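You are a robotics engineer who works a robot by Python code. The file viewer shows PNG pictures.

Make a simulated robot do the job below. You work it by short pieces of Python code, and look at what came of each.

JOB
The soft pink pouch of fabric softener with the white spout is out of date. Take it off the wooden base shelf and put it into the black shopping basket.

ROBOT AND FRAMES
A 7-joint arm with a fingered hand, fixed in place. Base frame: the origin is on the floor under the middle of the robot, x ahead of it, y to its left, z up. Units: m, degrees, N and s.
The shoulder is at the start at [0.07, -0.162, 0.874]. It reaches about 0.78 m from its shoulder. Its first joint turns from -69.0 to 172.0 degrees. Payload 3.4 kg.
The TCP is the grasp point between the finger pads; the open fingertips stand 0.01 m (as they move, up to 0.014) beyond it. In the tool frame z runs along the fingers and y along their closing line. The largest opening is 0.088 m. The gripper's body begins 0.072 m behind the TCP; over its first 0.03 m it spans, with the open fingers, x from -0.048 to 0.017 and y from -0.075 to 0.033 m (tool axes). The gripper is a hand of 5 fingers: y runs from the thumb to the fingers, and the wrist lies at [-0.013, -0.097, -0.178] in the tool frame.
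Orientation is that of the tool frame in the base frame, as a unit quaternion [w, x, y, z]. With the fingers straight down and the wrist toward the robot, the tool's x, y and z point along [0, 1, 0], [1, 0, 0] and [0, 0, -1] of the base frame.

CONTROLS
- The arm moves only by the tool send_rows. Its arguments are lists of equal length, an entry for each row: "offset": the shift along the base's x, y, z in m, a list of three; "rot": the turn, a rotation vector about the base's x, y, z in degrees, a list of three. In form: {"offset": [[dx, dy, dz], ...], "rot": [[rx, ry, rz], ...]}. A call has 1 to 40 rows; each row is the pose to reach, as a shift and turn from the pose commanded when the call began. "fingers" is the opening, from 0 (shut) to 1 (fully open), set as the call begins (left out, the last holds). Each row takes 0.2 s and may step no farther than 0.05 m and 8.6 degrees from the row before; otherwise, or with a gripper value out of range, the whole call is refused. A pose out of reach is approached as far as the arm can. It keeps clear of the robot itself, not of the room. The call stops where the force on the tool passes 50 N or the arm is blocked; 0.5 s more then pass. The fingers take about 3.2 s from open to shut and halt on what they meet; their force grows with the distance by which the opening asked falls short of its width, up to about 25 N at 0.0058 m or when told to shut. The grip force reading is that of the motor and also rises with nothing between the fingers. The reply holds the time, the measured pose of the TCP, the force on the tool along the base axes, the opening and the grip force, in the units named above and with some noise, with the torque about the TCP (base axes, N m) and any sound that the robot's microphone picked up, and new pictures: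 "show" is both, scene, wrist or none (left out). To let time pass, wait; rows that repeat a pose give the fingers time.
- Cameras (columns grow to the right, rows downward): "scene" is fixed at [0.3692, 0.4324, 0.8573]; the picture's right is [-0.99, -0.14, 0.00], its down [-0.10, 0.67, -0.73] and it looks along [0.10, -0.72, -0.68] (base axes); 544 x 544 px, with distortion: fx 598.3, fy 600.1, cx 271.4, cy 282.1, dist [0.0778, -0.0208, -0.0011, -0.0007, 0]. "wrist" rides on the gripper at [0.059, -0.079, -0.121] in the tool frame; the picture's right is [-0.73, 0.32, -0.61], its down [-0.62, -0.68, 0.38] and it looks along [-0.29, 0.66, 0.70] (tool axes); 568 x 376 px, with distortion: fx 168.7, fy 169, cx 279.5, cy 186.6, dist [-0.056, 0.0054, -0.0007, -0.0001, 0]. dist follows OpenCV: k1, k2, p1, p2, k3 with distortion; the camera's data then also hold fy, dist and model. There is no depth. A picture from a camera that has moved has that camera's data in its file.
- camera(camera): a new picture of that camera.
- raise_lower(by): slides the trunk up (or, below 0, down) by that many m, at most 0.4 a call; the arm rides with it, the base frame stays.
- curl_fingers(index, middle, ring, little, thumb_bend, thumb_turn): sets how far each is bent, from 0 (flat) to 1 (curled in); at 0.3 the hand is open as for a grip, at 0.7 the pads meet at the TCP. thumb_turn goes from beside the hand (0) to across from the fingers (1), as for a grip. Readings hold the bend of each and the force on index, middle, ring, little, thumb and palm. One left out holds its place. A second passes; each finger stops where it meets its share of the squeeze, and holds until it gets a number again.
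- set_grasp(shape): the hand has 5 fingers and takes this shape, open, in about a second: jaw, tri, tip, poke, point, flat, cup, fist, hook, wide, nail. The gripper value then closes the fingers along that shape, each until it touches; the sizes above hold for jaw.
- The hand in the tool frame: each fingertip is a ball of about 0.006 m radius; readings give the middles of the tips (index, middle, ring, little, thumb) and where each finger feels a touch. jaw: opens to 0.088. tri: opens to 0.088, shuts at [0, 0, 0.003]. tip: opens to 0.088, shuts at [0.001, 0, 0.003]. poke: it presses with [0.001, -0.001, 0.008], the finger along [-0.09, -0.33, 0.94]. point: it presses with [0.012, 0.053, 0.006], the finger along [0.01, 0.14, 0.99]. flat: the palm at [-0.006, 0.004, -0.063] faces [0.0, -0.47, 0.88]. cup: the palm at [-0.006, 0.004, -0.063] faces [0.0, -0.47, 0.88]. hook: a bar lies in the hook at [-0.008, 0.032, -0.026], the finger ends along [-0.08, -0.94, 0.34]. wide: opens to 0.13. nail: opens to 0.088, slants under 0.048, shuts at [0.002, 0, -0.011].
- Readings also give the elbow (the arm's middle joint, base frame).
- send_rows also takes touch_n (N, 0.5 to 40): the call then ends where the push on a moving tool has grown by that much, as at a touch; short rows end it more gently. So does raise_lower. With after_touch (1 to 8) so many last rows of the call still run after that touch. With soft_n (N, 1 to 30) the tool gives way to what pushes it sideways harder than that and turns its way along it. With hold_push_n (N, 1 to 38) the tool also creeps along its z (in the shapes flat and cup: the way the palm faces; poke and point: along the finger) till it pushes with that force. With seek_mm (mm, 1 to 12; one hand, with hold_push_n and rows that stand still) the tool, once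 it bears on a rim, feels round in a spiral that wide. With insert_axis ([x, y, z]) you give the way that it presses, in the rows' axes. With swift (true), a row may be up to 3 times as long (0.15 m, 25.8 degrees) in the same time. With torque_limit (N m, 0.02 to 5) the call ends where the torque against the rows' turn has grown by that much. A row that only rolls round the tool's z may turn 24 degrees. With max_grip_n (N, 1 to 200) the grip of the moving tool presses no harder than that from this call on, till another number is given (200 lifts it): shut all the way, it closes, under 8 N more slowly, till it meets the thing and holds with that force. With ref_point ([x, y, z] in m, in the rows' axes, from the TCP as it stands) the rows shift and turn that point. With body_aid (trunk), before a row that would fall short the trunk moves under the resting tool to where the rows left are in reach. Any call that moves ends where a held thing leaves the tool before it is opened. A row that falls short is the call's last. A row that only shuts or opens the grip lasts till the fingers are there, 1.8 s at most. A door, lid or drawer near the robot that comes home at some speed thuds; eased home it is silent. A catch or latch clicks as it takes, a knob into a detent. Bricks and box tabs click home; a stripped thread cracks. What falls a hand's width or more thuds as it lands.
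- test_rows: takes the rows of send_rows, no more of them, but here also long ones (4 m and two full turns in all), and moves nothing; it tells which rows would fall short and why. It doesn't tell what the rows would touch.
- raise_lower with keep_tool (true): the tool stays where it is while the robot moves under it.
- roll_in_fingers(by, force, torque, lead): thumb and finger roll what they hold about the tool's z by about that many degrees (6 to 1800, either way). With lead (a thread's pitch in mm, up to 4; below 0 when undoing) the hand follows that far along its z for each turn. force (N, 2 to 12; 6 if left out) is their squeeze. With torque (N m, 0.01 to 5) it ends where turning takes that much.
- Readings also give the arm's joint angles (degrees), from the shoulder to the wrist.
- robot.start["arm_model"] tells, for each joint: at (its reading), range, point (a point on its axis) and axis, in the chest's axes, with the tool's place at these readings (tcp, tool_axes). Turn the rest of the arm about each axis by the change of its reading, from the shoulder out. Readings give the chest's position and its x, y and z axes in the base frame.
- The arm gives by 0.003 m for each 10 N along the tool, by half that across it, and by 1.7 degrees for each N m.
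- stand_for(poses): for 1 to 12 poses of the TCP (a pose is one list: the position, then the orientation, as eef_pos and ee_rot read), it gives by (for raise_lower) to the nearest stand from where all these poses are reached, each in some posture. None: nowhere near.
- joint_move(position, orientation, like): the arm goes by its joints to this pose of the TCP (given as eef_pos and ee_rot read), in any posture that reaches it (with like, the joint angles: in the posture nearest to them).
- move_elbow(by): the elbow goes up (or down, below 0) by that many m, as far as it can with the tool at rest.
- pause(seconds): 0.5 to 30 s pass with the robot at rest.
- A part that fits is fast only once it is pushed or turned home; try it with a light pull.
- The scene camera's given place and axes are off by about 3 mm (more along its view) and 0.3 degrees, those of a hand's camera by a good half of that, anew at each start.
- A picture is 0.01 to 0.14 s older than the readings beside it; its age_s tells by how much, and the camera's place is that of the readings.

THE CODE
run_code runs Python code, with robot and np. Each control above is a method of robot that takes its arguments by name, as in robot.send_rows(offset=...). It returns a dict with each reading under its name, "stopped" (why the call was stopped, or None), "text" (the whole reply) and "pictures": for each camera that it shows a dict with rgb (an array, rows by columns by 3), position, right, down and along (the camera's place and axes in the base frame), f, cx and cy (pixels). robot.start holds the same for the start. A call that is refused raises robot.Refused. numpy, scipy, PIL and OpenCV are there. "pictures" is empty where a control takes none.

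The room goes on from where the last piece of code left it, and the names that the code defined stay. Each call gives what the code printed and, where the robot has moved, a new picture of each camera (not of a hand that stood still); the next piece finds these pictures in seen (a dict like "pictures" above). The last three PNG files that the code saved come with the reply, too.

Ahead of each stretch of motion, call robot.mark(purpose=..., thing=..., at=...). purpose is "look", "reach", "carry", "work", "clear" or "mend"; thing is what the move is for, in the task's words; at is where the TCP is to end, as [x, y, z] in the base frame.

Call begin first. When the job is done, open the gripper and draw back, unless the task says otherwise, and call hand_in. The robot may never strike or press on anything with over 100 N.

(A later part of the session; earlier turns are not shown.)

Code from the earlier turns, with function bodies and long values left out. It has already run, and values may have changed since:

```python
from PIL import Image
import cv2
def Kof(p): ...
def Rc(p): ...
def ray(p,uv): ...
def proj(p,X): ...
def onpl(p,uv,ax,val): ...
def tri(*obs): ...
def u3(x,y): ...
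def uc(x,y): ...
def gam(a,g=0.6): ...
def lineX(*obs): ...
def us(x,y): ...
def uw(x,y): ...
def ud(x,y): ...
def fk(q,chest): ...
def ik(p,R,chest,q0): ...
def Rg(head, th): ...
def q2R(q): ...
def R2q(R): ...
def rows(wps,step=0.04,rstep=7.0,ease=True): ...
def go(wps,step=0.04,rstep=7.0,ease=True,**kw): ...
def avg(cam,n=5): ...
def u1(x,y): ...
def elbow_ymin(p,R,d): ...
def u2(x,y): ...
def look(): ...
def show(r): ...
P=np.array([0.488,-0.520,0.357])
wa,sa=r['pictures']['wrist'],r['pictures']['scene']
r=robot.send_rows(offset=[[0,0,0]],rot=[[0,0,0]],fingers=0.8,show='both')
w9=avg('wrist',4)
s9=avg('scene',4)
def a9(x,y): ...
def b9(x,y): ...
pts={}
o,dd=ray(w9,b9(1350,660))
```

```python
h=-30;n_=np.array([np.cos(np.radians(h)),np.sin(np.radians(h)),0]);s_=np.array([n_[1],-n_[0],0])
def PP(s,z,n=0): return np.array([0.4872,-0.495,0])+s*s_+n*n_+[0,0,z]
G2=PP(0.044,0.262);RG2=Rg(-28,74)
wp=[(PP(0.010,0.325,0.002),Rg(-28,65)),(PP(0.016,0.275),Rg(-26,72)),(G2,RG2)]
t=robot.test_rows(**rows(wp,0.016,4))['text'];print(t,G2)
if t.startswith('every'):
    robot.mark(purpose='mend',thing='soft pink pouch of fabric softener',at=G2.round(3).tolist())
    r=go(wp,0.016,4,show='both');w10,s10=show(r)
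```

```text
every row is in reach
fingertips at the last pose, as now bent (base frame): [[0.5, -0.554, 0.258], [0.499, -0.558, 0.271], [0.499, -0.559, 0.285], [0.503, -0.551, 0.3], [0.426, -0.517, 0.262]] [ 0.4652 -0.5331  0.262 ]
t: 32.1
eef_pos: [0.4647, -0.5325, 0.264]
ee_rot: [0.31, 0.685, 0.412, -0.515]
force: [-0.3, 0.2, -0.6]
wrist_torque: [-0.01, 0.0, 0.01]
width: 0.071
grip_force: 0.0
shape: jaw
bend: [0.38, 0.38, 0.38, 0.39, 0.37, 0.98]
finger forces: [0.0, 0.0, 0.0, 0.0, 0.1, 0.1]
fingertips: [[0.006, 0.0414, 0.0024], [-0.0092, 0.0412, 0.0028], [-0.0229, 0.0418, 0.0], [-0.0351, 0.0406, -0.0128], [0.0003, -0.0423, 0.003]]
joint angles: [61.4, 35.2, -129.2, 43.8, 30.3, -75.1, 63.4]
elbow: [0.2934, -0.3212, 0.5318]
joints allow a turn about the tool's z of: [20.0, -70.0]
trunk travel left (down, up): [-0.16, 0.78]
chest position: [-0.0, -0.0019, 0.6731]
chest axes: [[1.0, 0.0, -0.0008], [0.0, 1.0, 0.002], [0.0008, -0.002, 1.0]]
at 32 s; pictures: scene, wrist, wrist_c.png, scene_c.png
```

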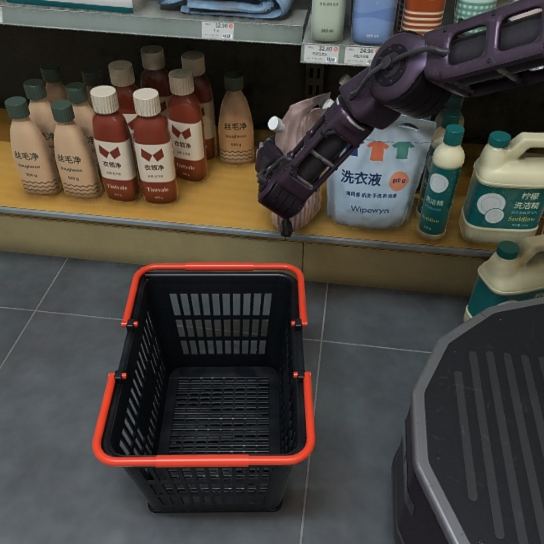

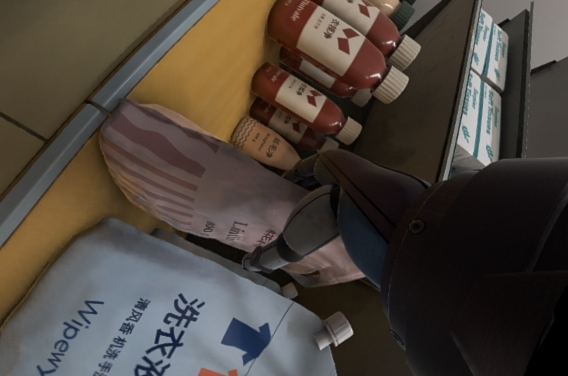

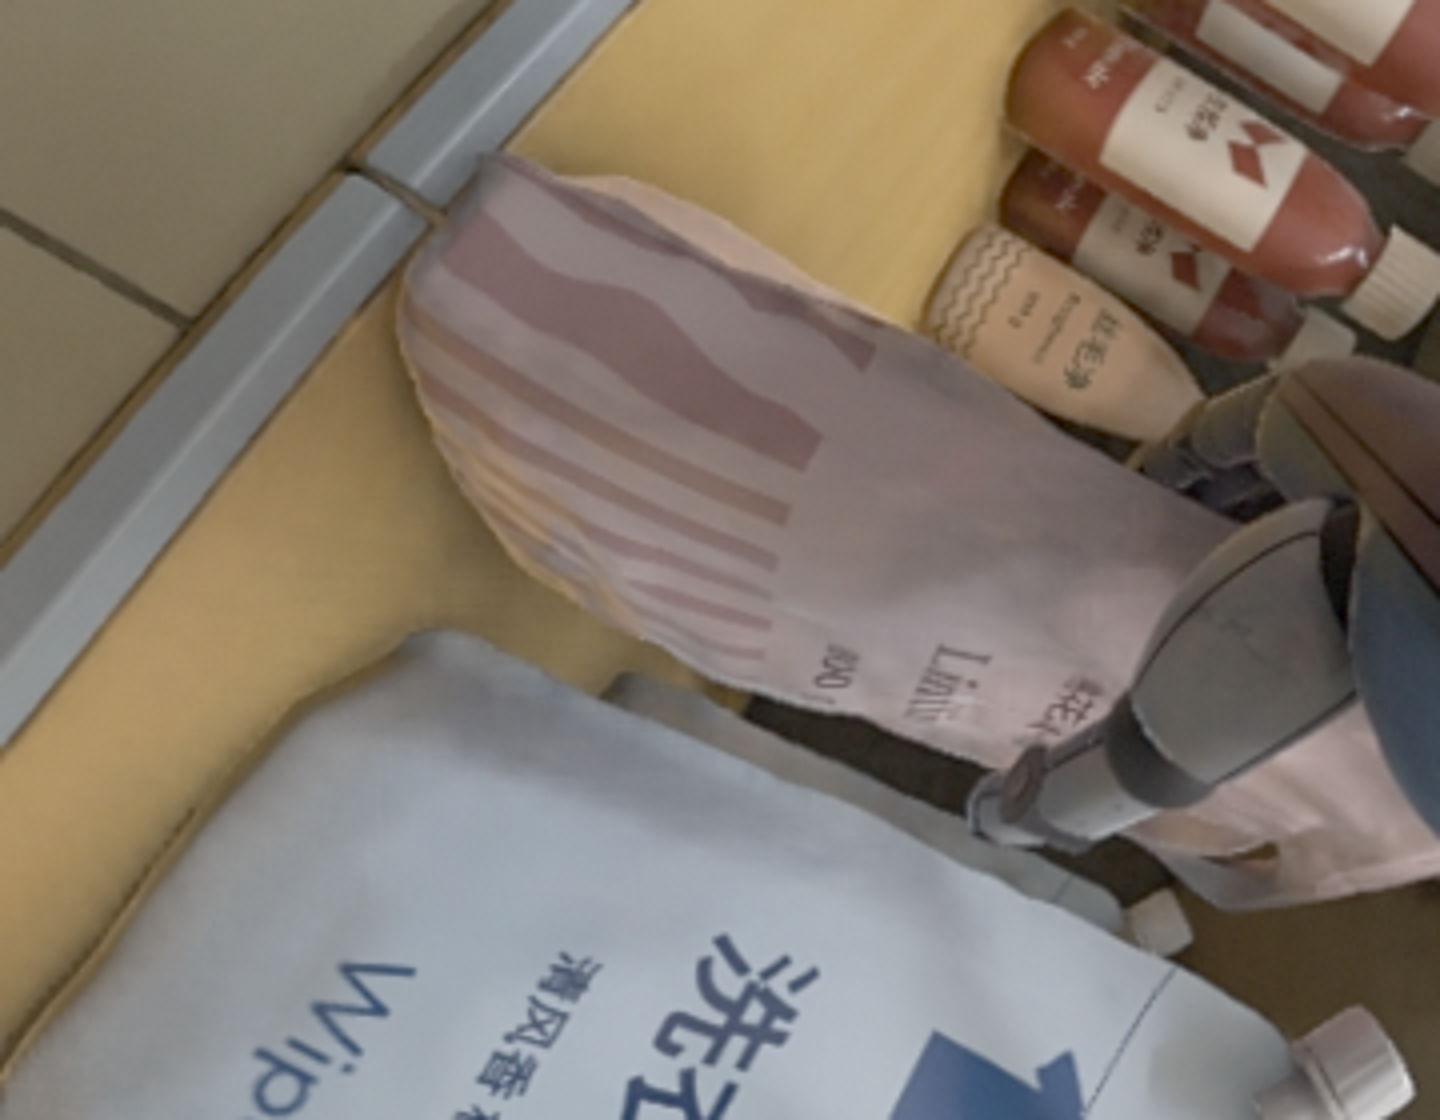

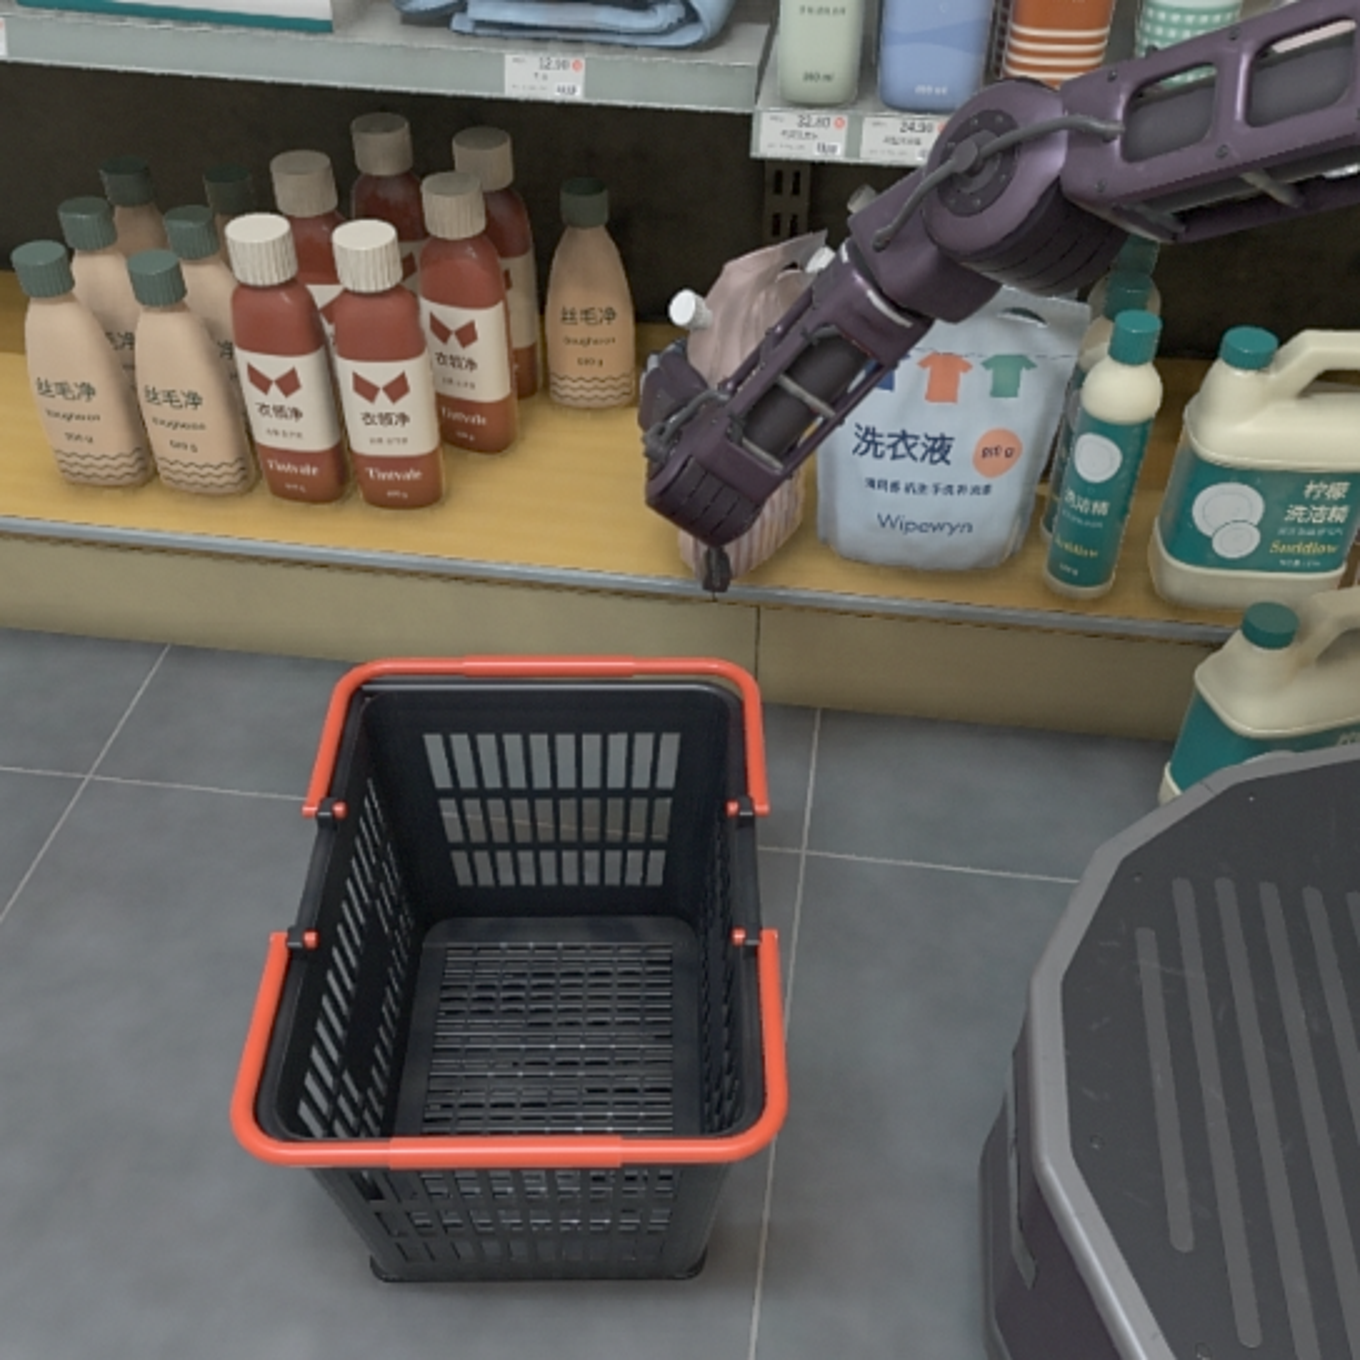

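```python
BC=np.array([0.533,-0.109,0]);ba=np.array([0.990,0.139,0]);bb=np.array([-0.139,0.990,0])
def BP(a,b,z): return BC+a*ba+b*bb+[0,0,z]
def inB(X): X=np.array(X)-BC; return np.array([X@ba,X@bb,X[2]]).round(3)
lift=[(G2+[0,0,0.035],RG2)]
def route(h,a,b,th,zend):
    return [([0.53,-0.455,0.335],Rg(-12,72)),([0.575,-0.385,0.405],Rg(5,68)),([0.59,-0.25,0.415],Rg(h-4,64)),(BP(a,b-0.005,0.385),Rg(h,60)),(BP(a,b,zend),Rg(h,th))]
for h,a,b in [(15,0.03,-0.04),(22,0.04,-0.04),(28,0.045,-0.04),(33,0.05,-0.04)]:
    R=Rg(h,56);p=BP(a,b,0.155)
    print(h,'cam',inB(p+R@[0.059,-0.079,-0.121]),'wrist',inB(p+R@[-0.013,-0.097,-0.178]),'handbase',inB(p+R@[-0.013,-0.05,-0.115]))
    print('  ',robot.test_rows(**rows(lift+route(h,a,b,56,0.25),0.03,5))['text'].split('\n')[0],[float(elbow_ymin(p,R,0.2)) for p,R in route(h,a,b,56,0.25)])
```

```text
15 cam [-0.065  0.083  0.174] wrist [-0.083  0.087  0.265] handbase [-0.03   0.041  0.23 ]
   every row is in reach [-0.364, -0.381, -0.322, -0.266, -0.226]
22 cam [-0.069  0.07   0.174] wrist [-0.088  0.073  0.265] handbase [-0.03   0.033  0.23 ]
   every row is in reach [-0.364, -0.381, -0.34, -0.28, -0.24]
28 cam [-0.075  0.058  0.174] wrist [-0.094  0.059  0.265] handbase [-0.032  0.026  0.23 ]
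   every row is in reach [-0.364, -0.381, -0.355, -0.294, -0.254]
33 cam [-0.078  0.047  0.174] wrist [-0.097  0.046  0.265] handbase [-0.033  0.019  0.23 ]
   every row is in reach [-0.364, -0.381, -0.367, -0.305, -0.264]
at 32 s; pictures: scene, wrist
```

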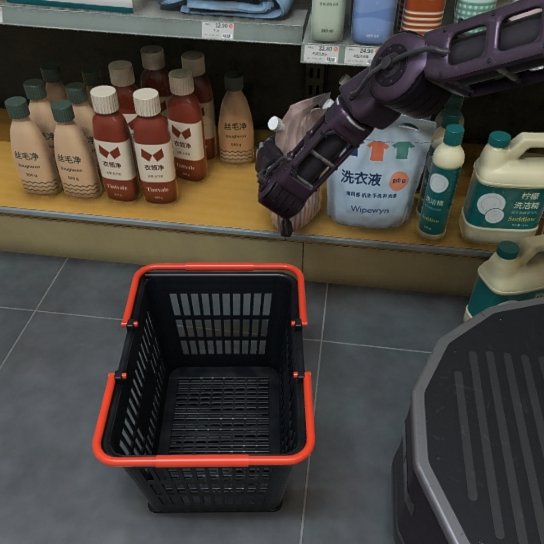

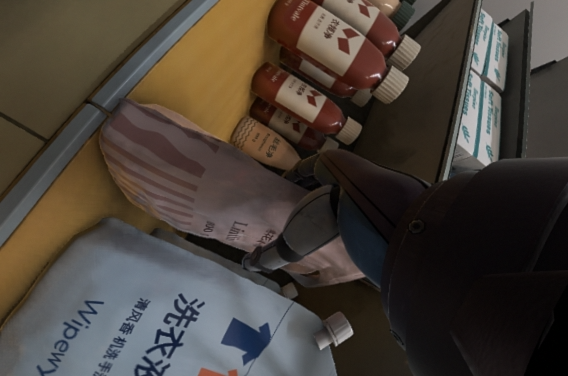

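```python
robot.mark(purpose='reach',thing='soft pink pouch of fabric softener',at=G2.round(3).tolist())
r=robot.send_rows(offset=[[0,0,0]],rot=[[0,0,0]],fingers=0.15,show='both');print(r['text'])
w11,s11=show(r)
```

```text
t: 33.9
eef_pos: [0.4656, -0.5337, 0.2618]
ee_rot: [0.311, 0.684, 0.412, -0.516]
force: [-0.7, -0.1, 0.1]
mean force: [-0.08, -0.21, -0.01]
wrist_torque: [-0.04, 0.04, -0.01]
width: 0.0076
grip_force: 5.2
shape: jaw
bend: [0.67, 0.69, 0.7, 0.71, 0.64, 1.0]
finger forces: [0.1, 0.1, 0.0, 0.0, 0.1, 0.0]
fingertips: [[0.005, 0.0085, 0.0033], [-0.009, 0.0077, 0.0028], [-0.0228, 0.0042, 0.0001], [-0.0363, 0.0069, -0.01], [0.001, -0.0105, 0.0014]]
joint angles: [61.3, 35.1, -129.2, 43.6, 30.3, -75.1, 63.4]
elbow: [0.2934, -0.3212, 0.5318]
joints allow a turn about the tool's z of: [20.0, -70.0]
trunk travel left (down, up): [-0.16, 0.78]
chest position: [0.0003, -0.0023, 0.6731]
chest axes: [[1.0, 0.0, -0.0012], [0.0, 1.0, 0.0025], [0.0012, -0.0025, 1.0]]
at 34 s; pictures: scene, wrist, wrist_c.png, scene_c.png
```

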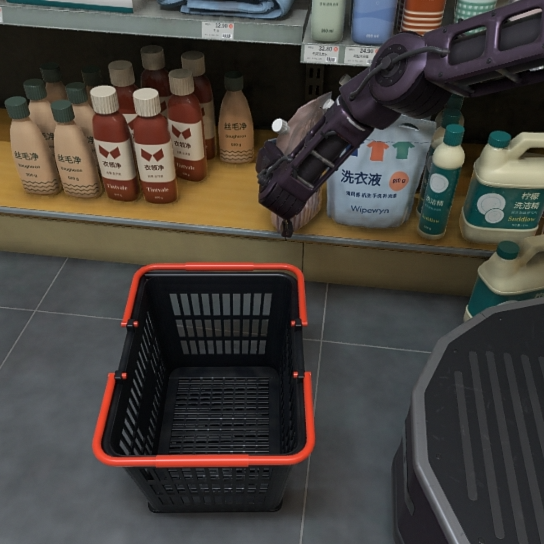

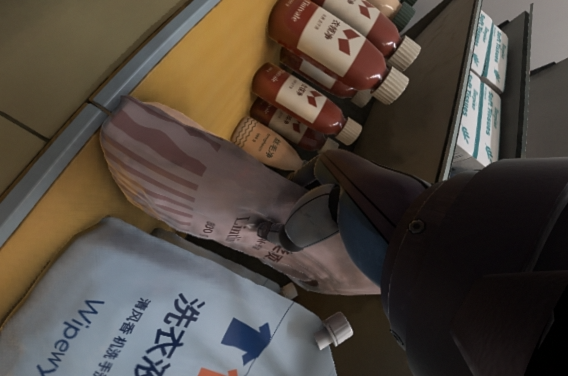

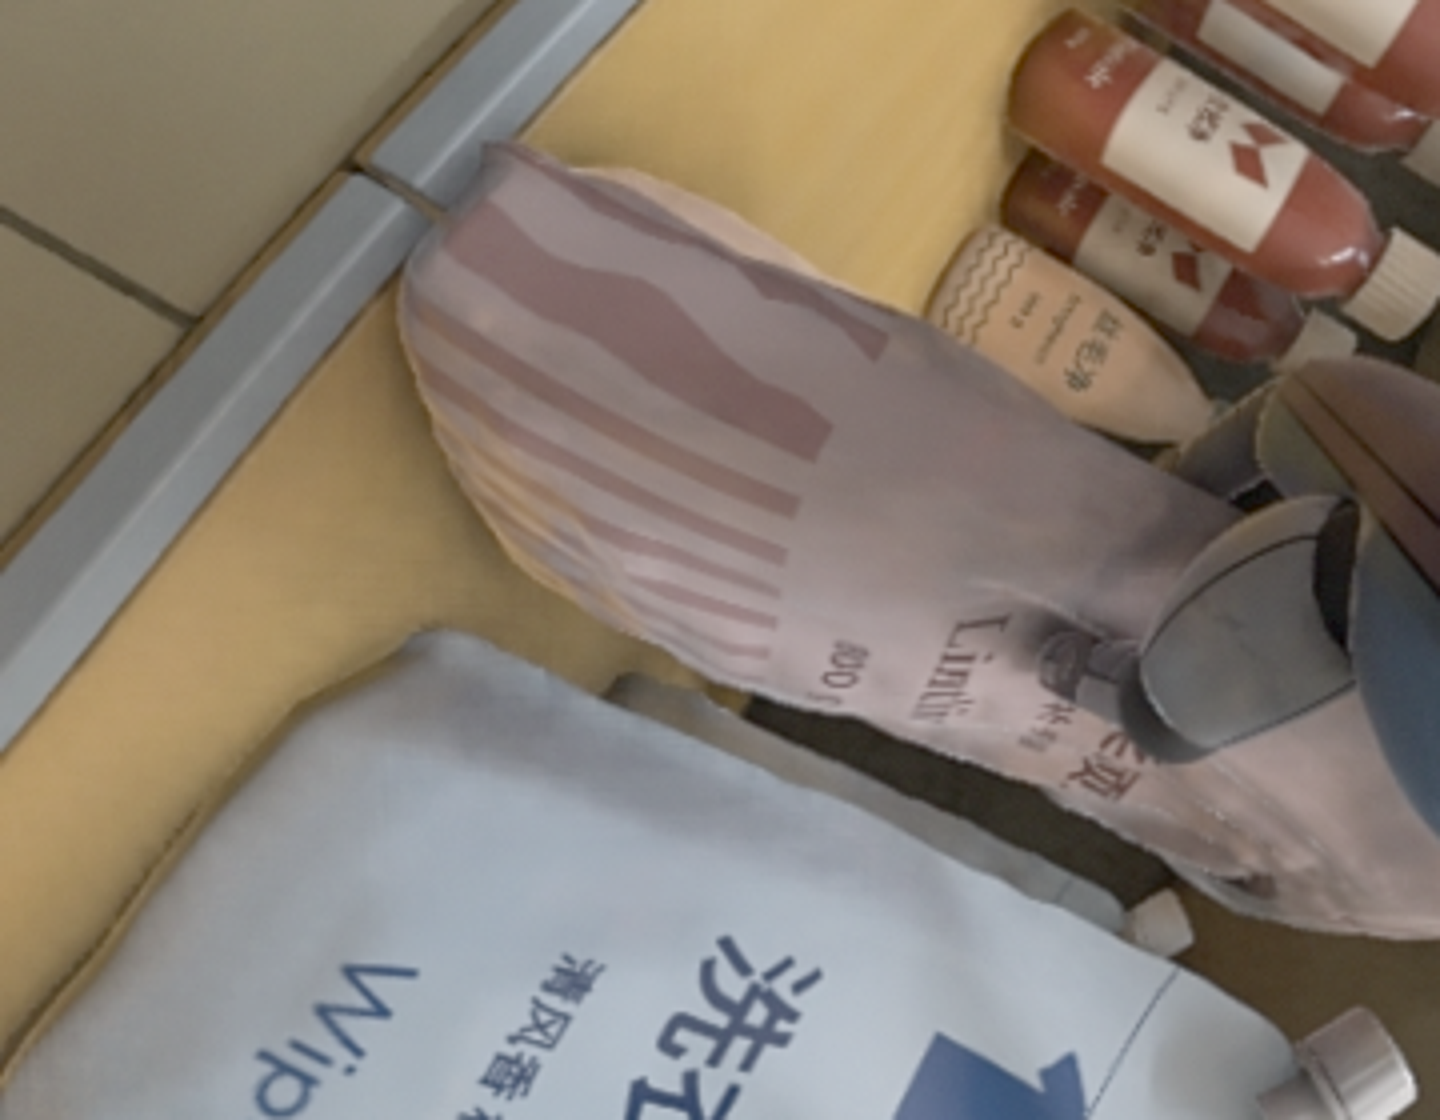

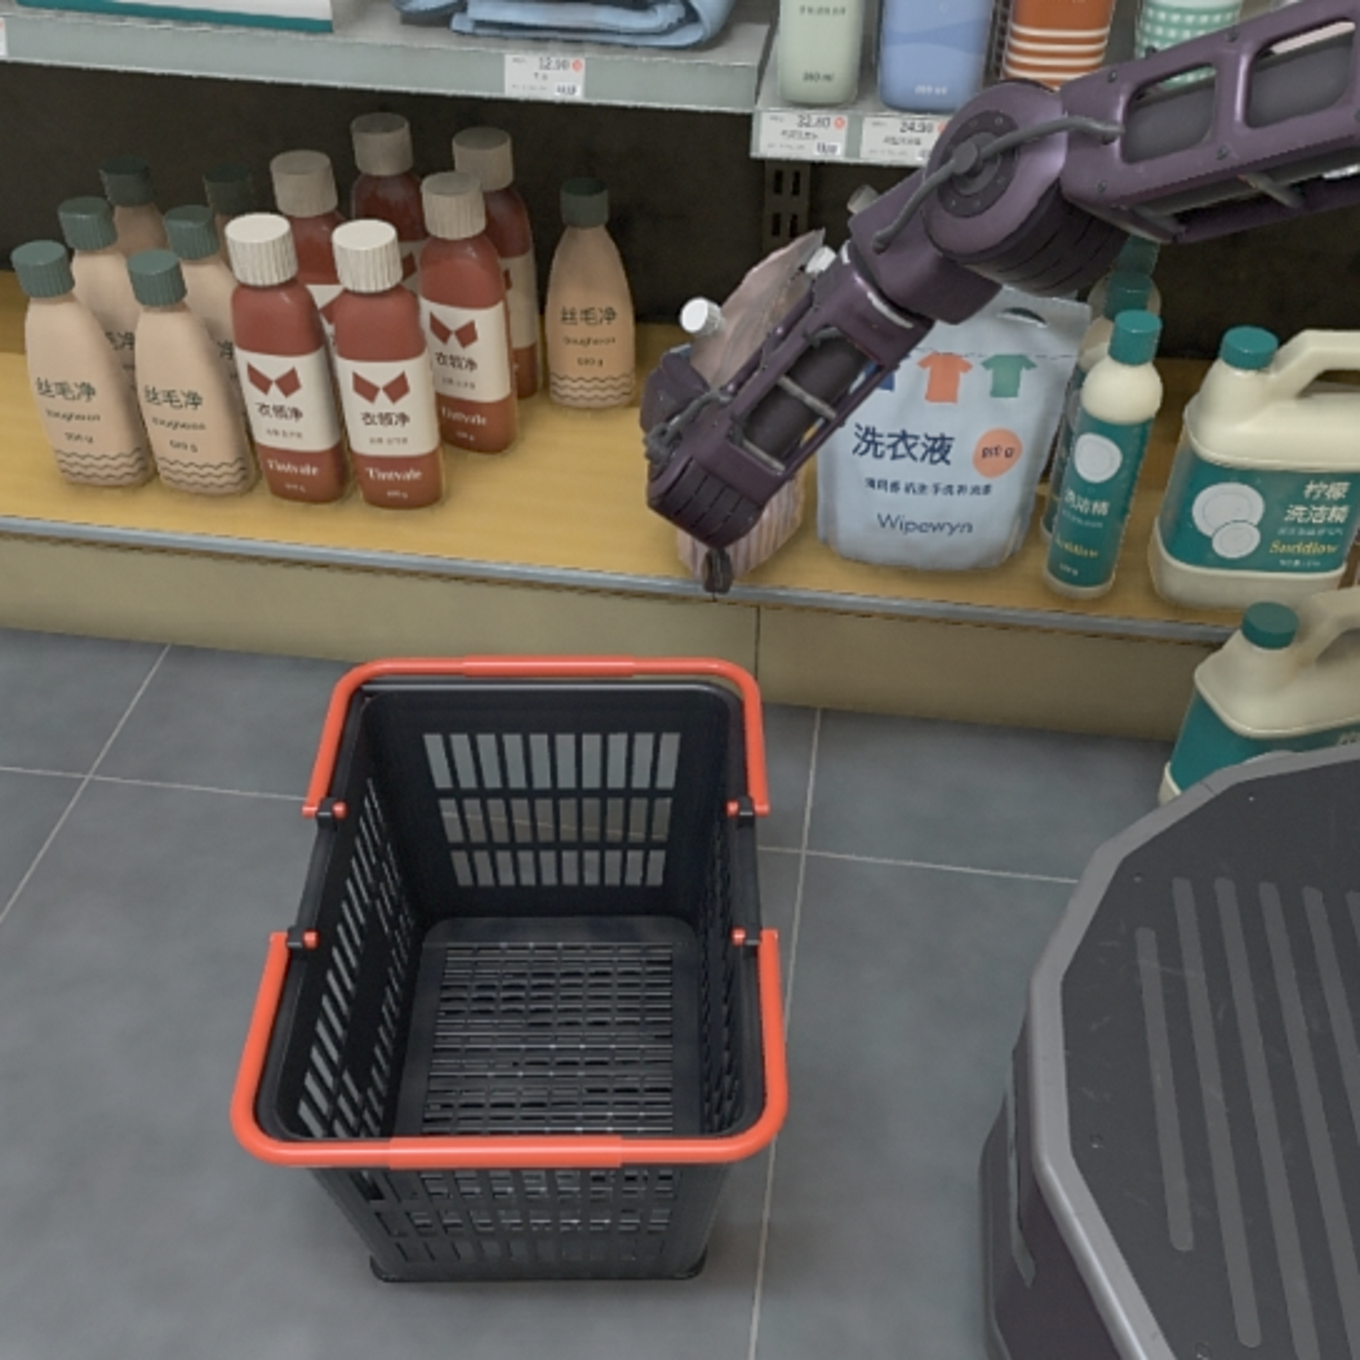

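```python
r=robot.send_rows(offset=[[0,0,0]],rot=[[0,0,0]],fingers=0,max_grip_n=15,show='wrist');print(r['text'])
w12=r['pictures']['wrist']
END=BP(0.035,-0.04,0.16)
robot.mark(purpose='carry',thing='soft pink pouch of fabric softener',at=END.round(3).tolist())
r=go([(G2+[0,0,0.04],RG2)],0.009,4,show='both');w13,s13=show(r)
def cmpw(*ws): Image.fromarray(np.hstack([np.array(Image.fromarray(gam(w['rgb'],0.55)).crop((170,130,390,320)).resize((770,665),Image.BICUBIC)) for w in ws])).save('cmp.png',compress_level=1)
cmpw(w12,w13)
```

```text
t: 35.8
eef_pos: [0.4656, -0.534, 0.2614]
ee_rot: [0.31, 0.684, 0.412, -0.516]
force: [0.5, -0.6, 0.0]
mean force: [0.47, 0.1, 0.12]
wrist_torque: [-0.03, 0.01, 0.04]
width: 0.0023
grip_force: 14.8
shape: jaw
bend: [0.7, 0.71, 0.71, 0.72, 0.66, 1.0]
finger forces: [0.0, 0.0, 0.0, 0.0, 0.1, 0.0]
fingertips: [[0.0035, 0.0049, 0.0029], [-0.0097, 0.0039, 0.0028], [-0.024, -0.0006, 0.0012], [-0.0357, 0.0009, -0.0103], [0.0013, -0.0112, 0.0018]]
joint angles: [61.2, 35.0, -129.2, 43.3, 30.4, -74.9, 63.2]
elbow: [0.2937, -0.3188, 0.53]
joints allow a turn about the tool's z of: [20.0, -70.0]
trunk travel left (down, up): [-0.16, 0.78]
chest position: [0.0002, -0.0022, 0.673]
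chest axes: [[1.0, -0.0001, -0.0011], [0.0001, 1.0, 0.0024], [0.0011, -0.0024, 1.0]]
t: 38.0
eef_pos: [0.465, -0.5339, 0.3033]
ee_rot: [0.309, 0.684, 0.413, -0.516]
force: [0.4, -0.6, -7.7]
wrist_torque: [0.04, 0.03, 0.0]
width: 0.0001
grip_force: 15.4
shape: jaw
bend: [0.68, 0.72, 0.72, 0.72, 0.69, 0.97]
finger forces: [0.0, 0.1, 0.0, 0.0, 0.0, 0.0]
fingertips: [[0.0018, 0.0055, 0.0039], [-0.0076, 0.0003, 0.0032], [-0.0221, -0.0015, 0.0006], [-0.0347, 0.0004, -0.0105], [0.0078, -0.0057, 0.0014]]
joint angles: [71.1, 41.0, -133.9, 58.9, 30.8, -81.1, 64.3]
elbow: [0.2966, -0.349, 0.5763]
joints allow a turn about the tool's z of: [0.0, -80.0]
trunk travel left (down, up): [-0.16, 0.78]
chest position: [0.0007, -0.0017, 0.6739]
chest axes: [[1.0, 0.0, -0.0017], [0.0, 1.0, 0.0031], [0.0017, -0.0031, 1.0]]
at 38 s; pictures: scene, wrist, wrist_c.png, scene_c.png, cmp.png
```

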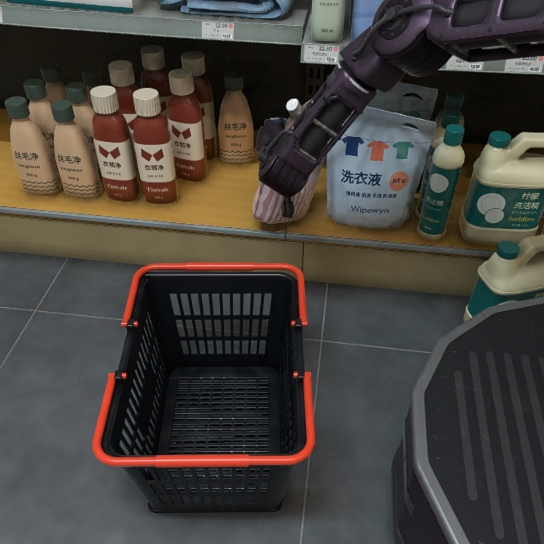

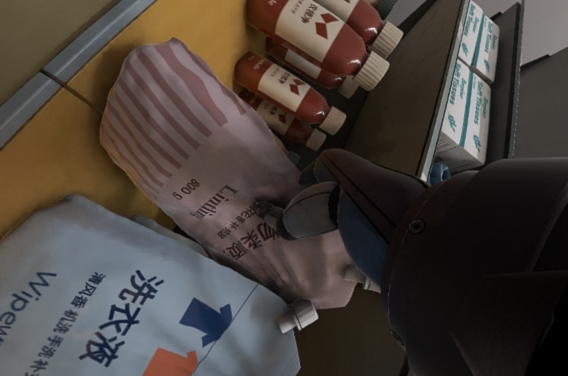

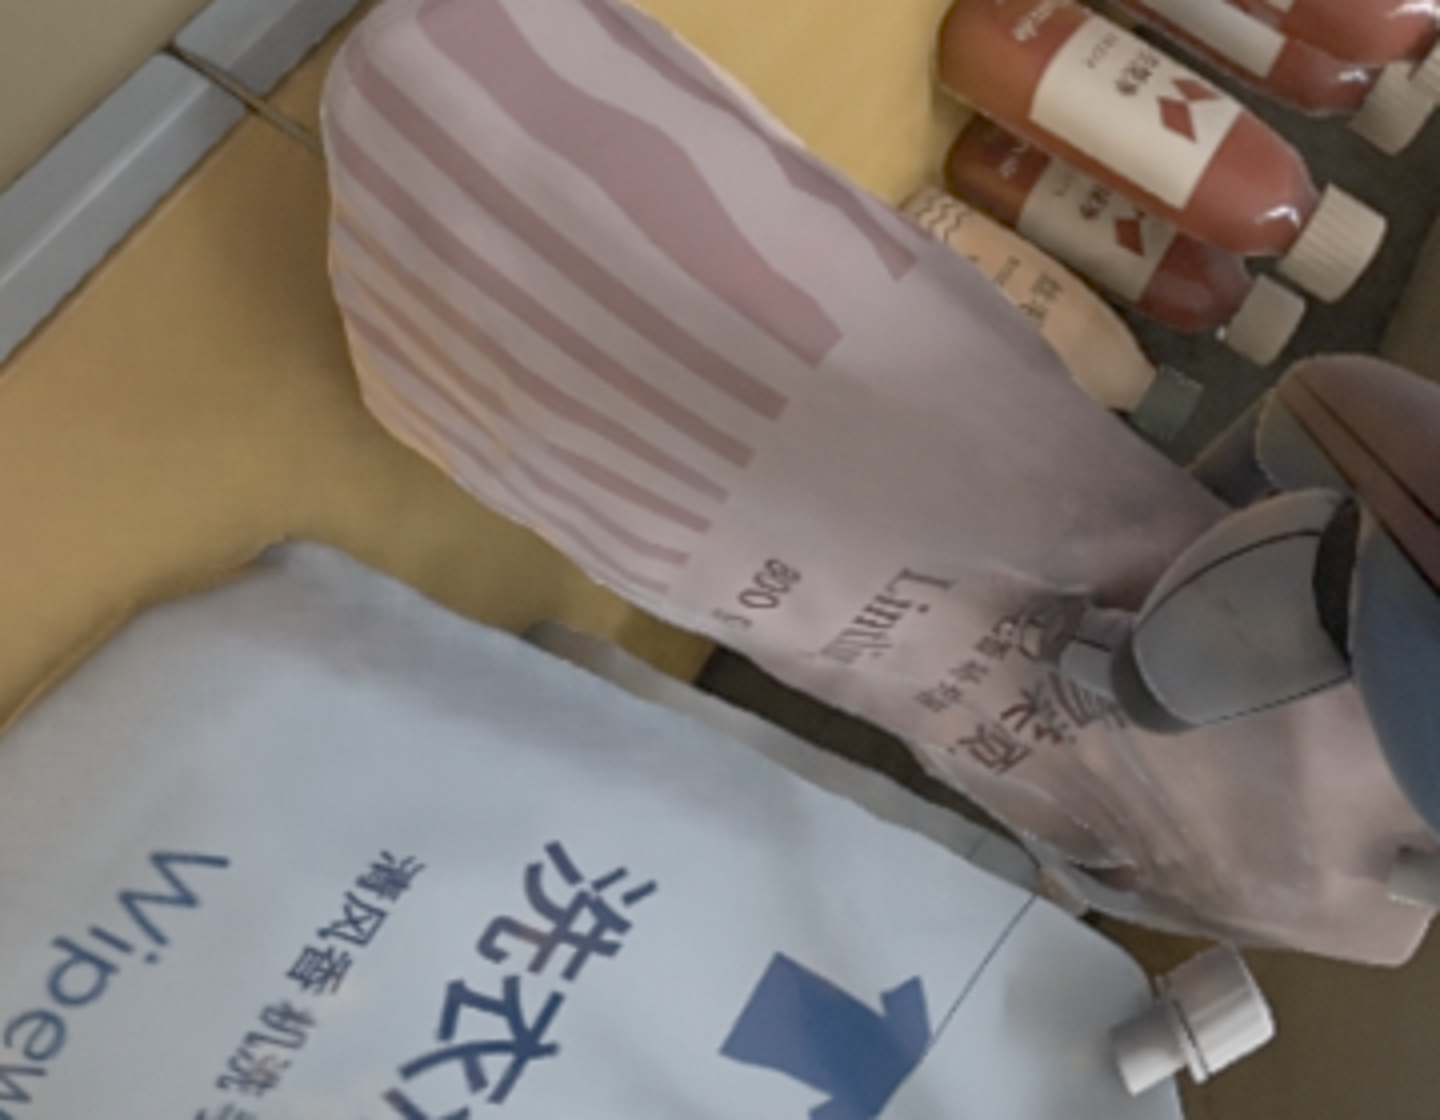

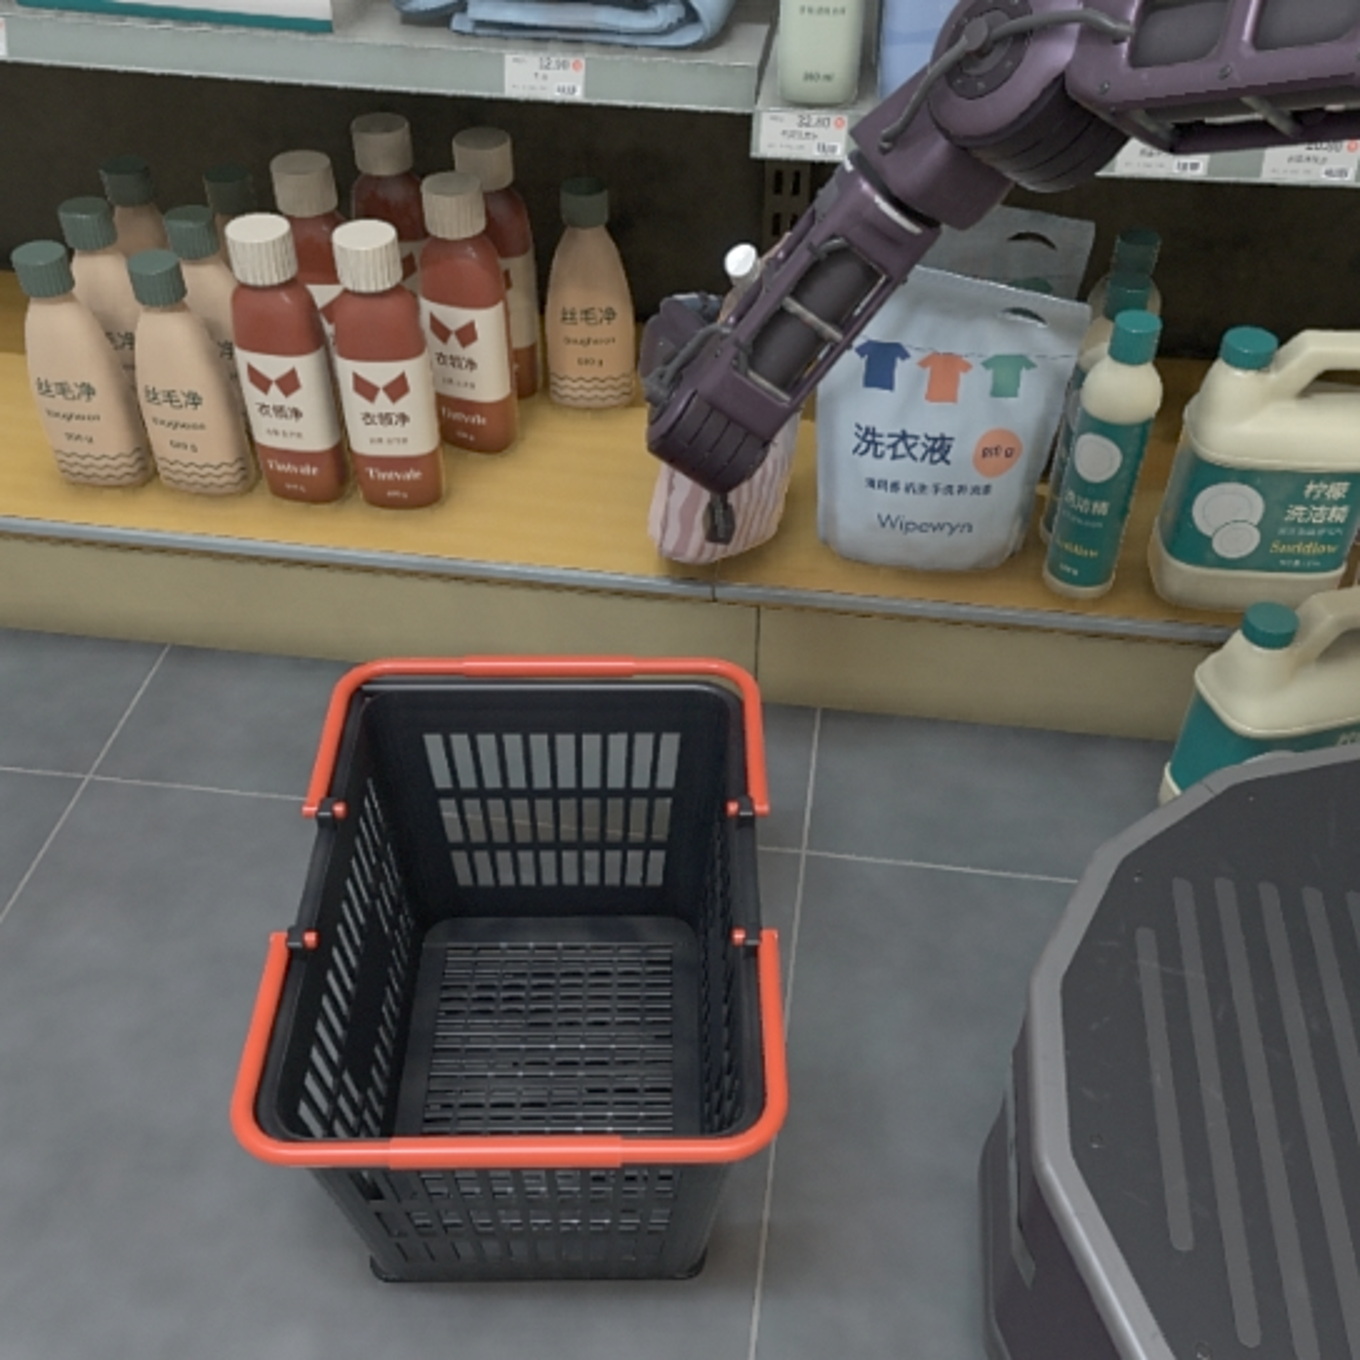

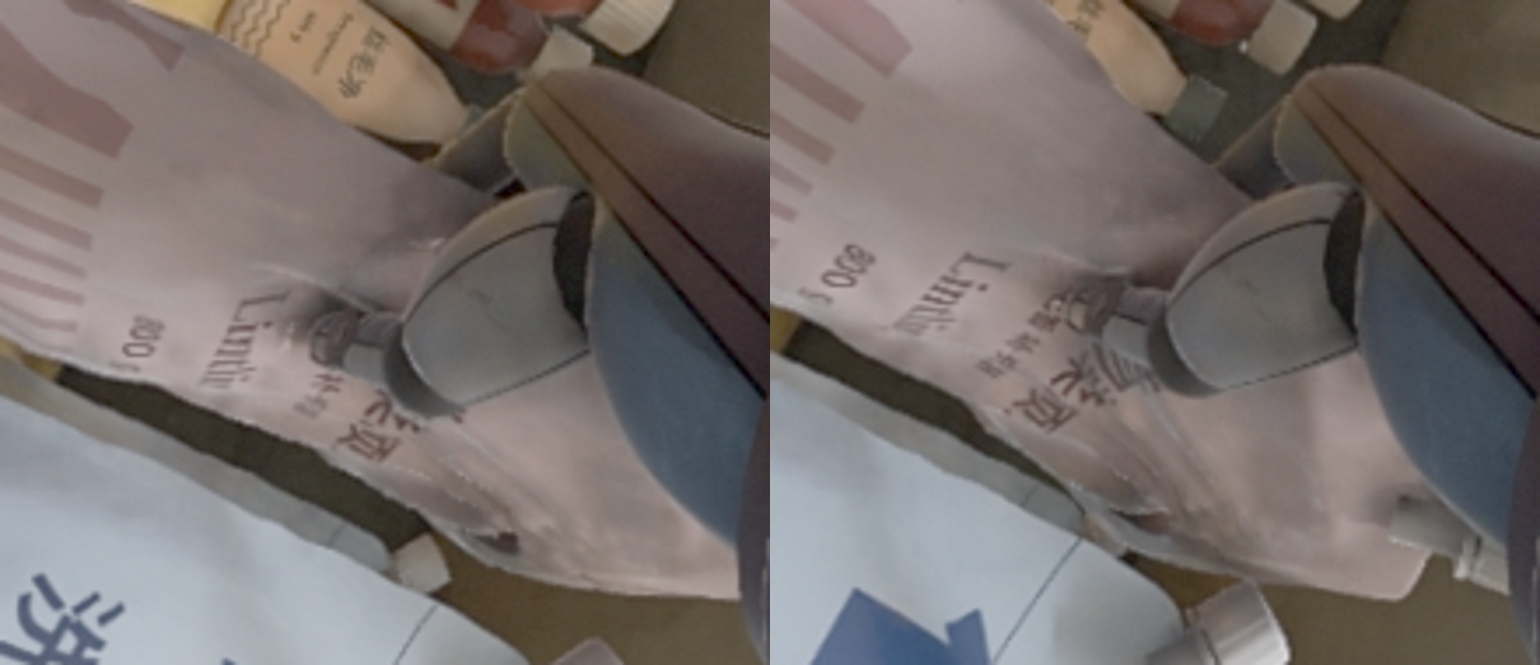

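```python
def shift(a,b,box=(180,172,255,250)):
    ga=cv2.cvtColor(gam(a['rgb']),cv2.COLOR_RGB2GRAY).astype(np.float32);gb=cv2.cvtColor(gam(b['rgb']),cv2.COLOR_RGB2GRAY).astype(np.float32)
    ga=cv2.GaussianBlur(ga,(0,0),1)-cv2.GaussianBlur(ga,(0,0),5);gb=cv2.GaussianBlur(gb,(0,0),1)-cv2.GaussianBlur(gb,(0,0),5)
    x0,y0,x1,y1=box;m=cv2.matchTemplate(gb[y0-30:y1+30,x0-30:x1+30],ga[y0:y1,x0:x1],cv2.TM_CCOEFF_NORMED);_,v,_,l=cv2.minMaxLoc(m);return np.array(l)-30,v
wp=[([0.535,-0.465,0.350],Rg(-10,71)),([0.58,-0.395,0.420],Rg(7,68)),([0.59,-0.25,0.430],Rg(20,65)),(BP(0.04,-0.05,0.405),Rg(22,62)),(BP(0.038,-0.045,0.29),Rg(20,60))]
rr=rows(wp,0.028,5)
t=robot.test_rows(**rr)['text'].split('\n')[0];print(len(rr['offset']),t)
w14=robot.camera(camera='wrist')['pictures']['wrist'];sh,v=shift(w13,w14,(205,180,255,235));print(sh,v)
if np.abs(sh).max()<=5 and v>0.6 and t.startswith('every'):
    r=go(wp,0.028,5,show='both');w15,s15=show(r);cmpw(w14,w15)
else: cmpw(w13,w14)
```

```text
23 every row is in reach
[-12 -14] 0.3210391402244568
at 42 s; pictures: scene, wrist, cmp.png
```

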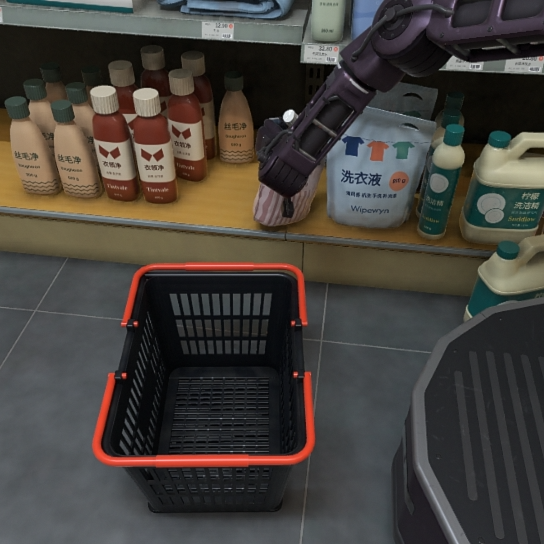

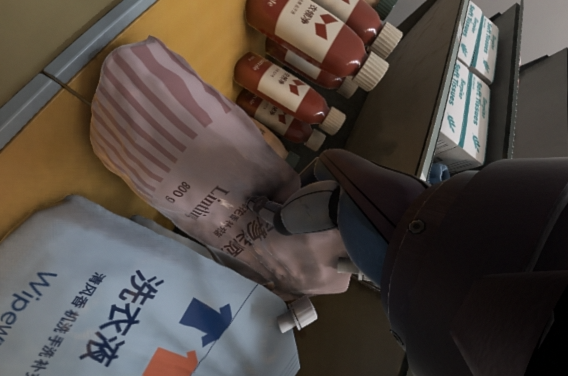

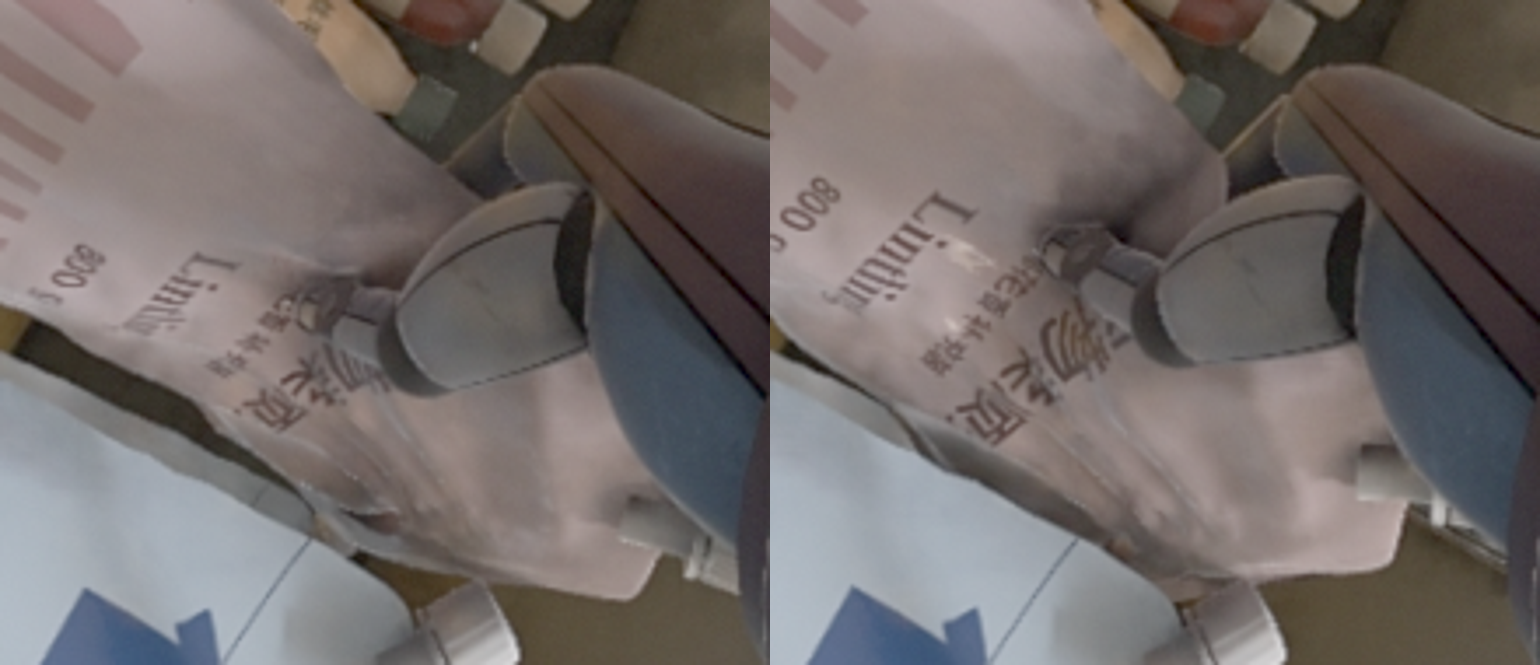

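```python
r=robot.pause(seconds=0.5);print(r['text'])
w15=robot.camera(camera='wrist')['pictures']['wrist'];print(shift(w14,w15,(195,175,245,235)));cmpw(w14,w15)
```

```text
t: 44.2
eef_pos: [0.465, -0.5336, 0.3048]
ee_rot: [0.309, 0.683, 0.413, -0.517]
force: [0.6, 0.2, -3.6]
mean force: [0.4, 0.06, -3.47]
wrist_torque: [-0.03, 0.15, 0.05]
width: 0.0001
grip_force: 15.2
shape: jaw
bend: [0.72, 0.74, 0.72, 0.72, 0.74, 0.88]
finger forces: [0.1, 0.0, 0.0, 0.0, 0.1, 0.1]
fingertips: [[0.0052, -0.0036, 0.0016], [-0.008, -0.0054, -0.0004], [-0.0232, -0.002, -0.0006], [-0.0347, 0.0004, -0.0105], [0.0232, 0.0017, -0.0017]]
joint angles: [71.1, 40.9, -133.9, 58.7, 30.9, -81.1, 64.1]
elbow: [0.2969, -0.3483, 0.574]
trunk travel left (down, up): [-0.16, 0.78]
chest position: [0.0004, -0.0014, 0.6739]
chest axes: [[1.0, 0.0, -0.0013], [0.0, 1.0, 0.0025], [0.0013, -0.0025, 1.0]]
(array([ 1, -3]), 0.8780530095100403)
at 44 s; pictures: scene, wrist, cmp.png
```

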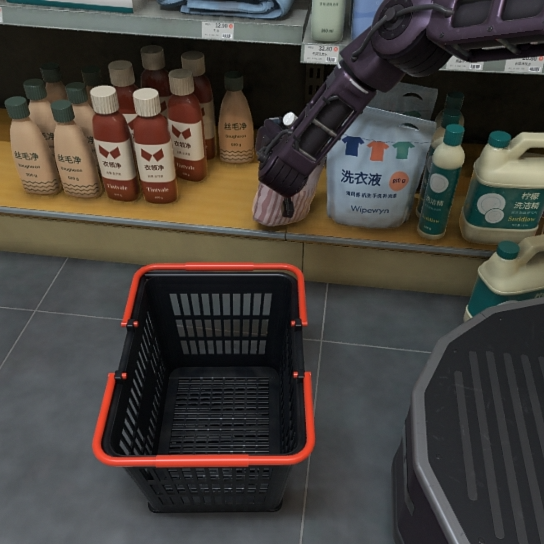

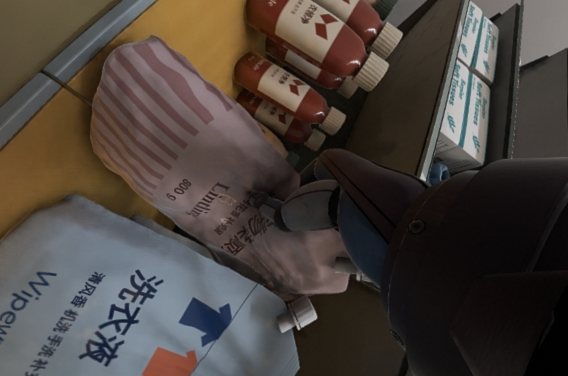

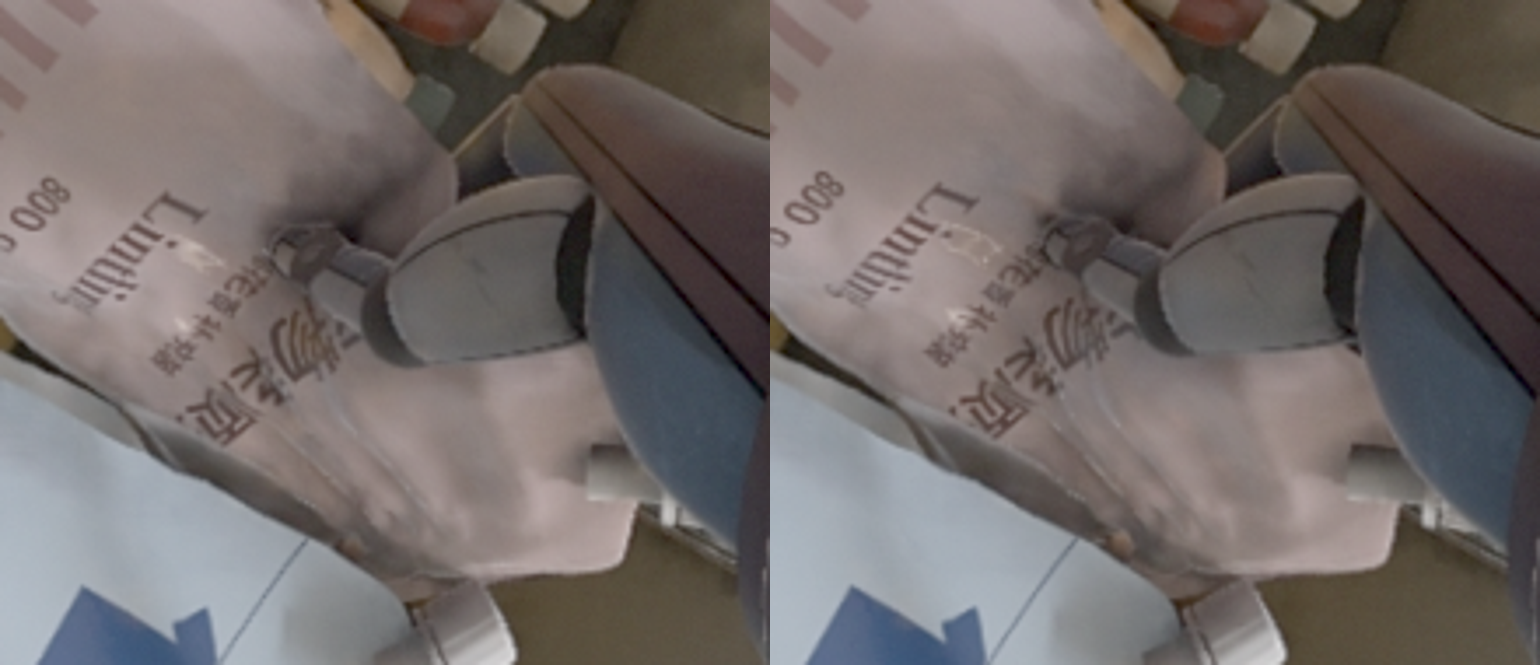

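```python
w16=avg('wrist',2);s16=avg('scene',2)
Image.fromarray(gam(w16['rgb'],0.6)).crop((60,10,400,330)).resize((1700,1600),Image.BICUBIC).save('wrist_c.png',compress_level=1)
Image.fromarray(gam(s16['rgb'],0.6)).crop((230,90,360,250)).resize((1040,1280),Image.BICUBIC).save('scene_c.png',compress_level=1)
print(shift(w15,w16,(195,175,245,235)))
```

```text
(array([0, 0]), 0.9991705417633057)
at 44 s; pictures: wrist_c.png, scene_c.png
```

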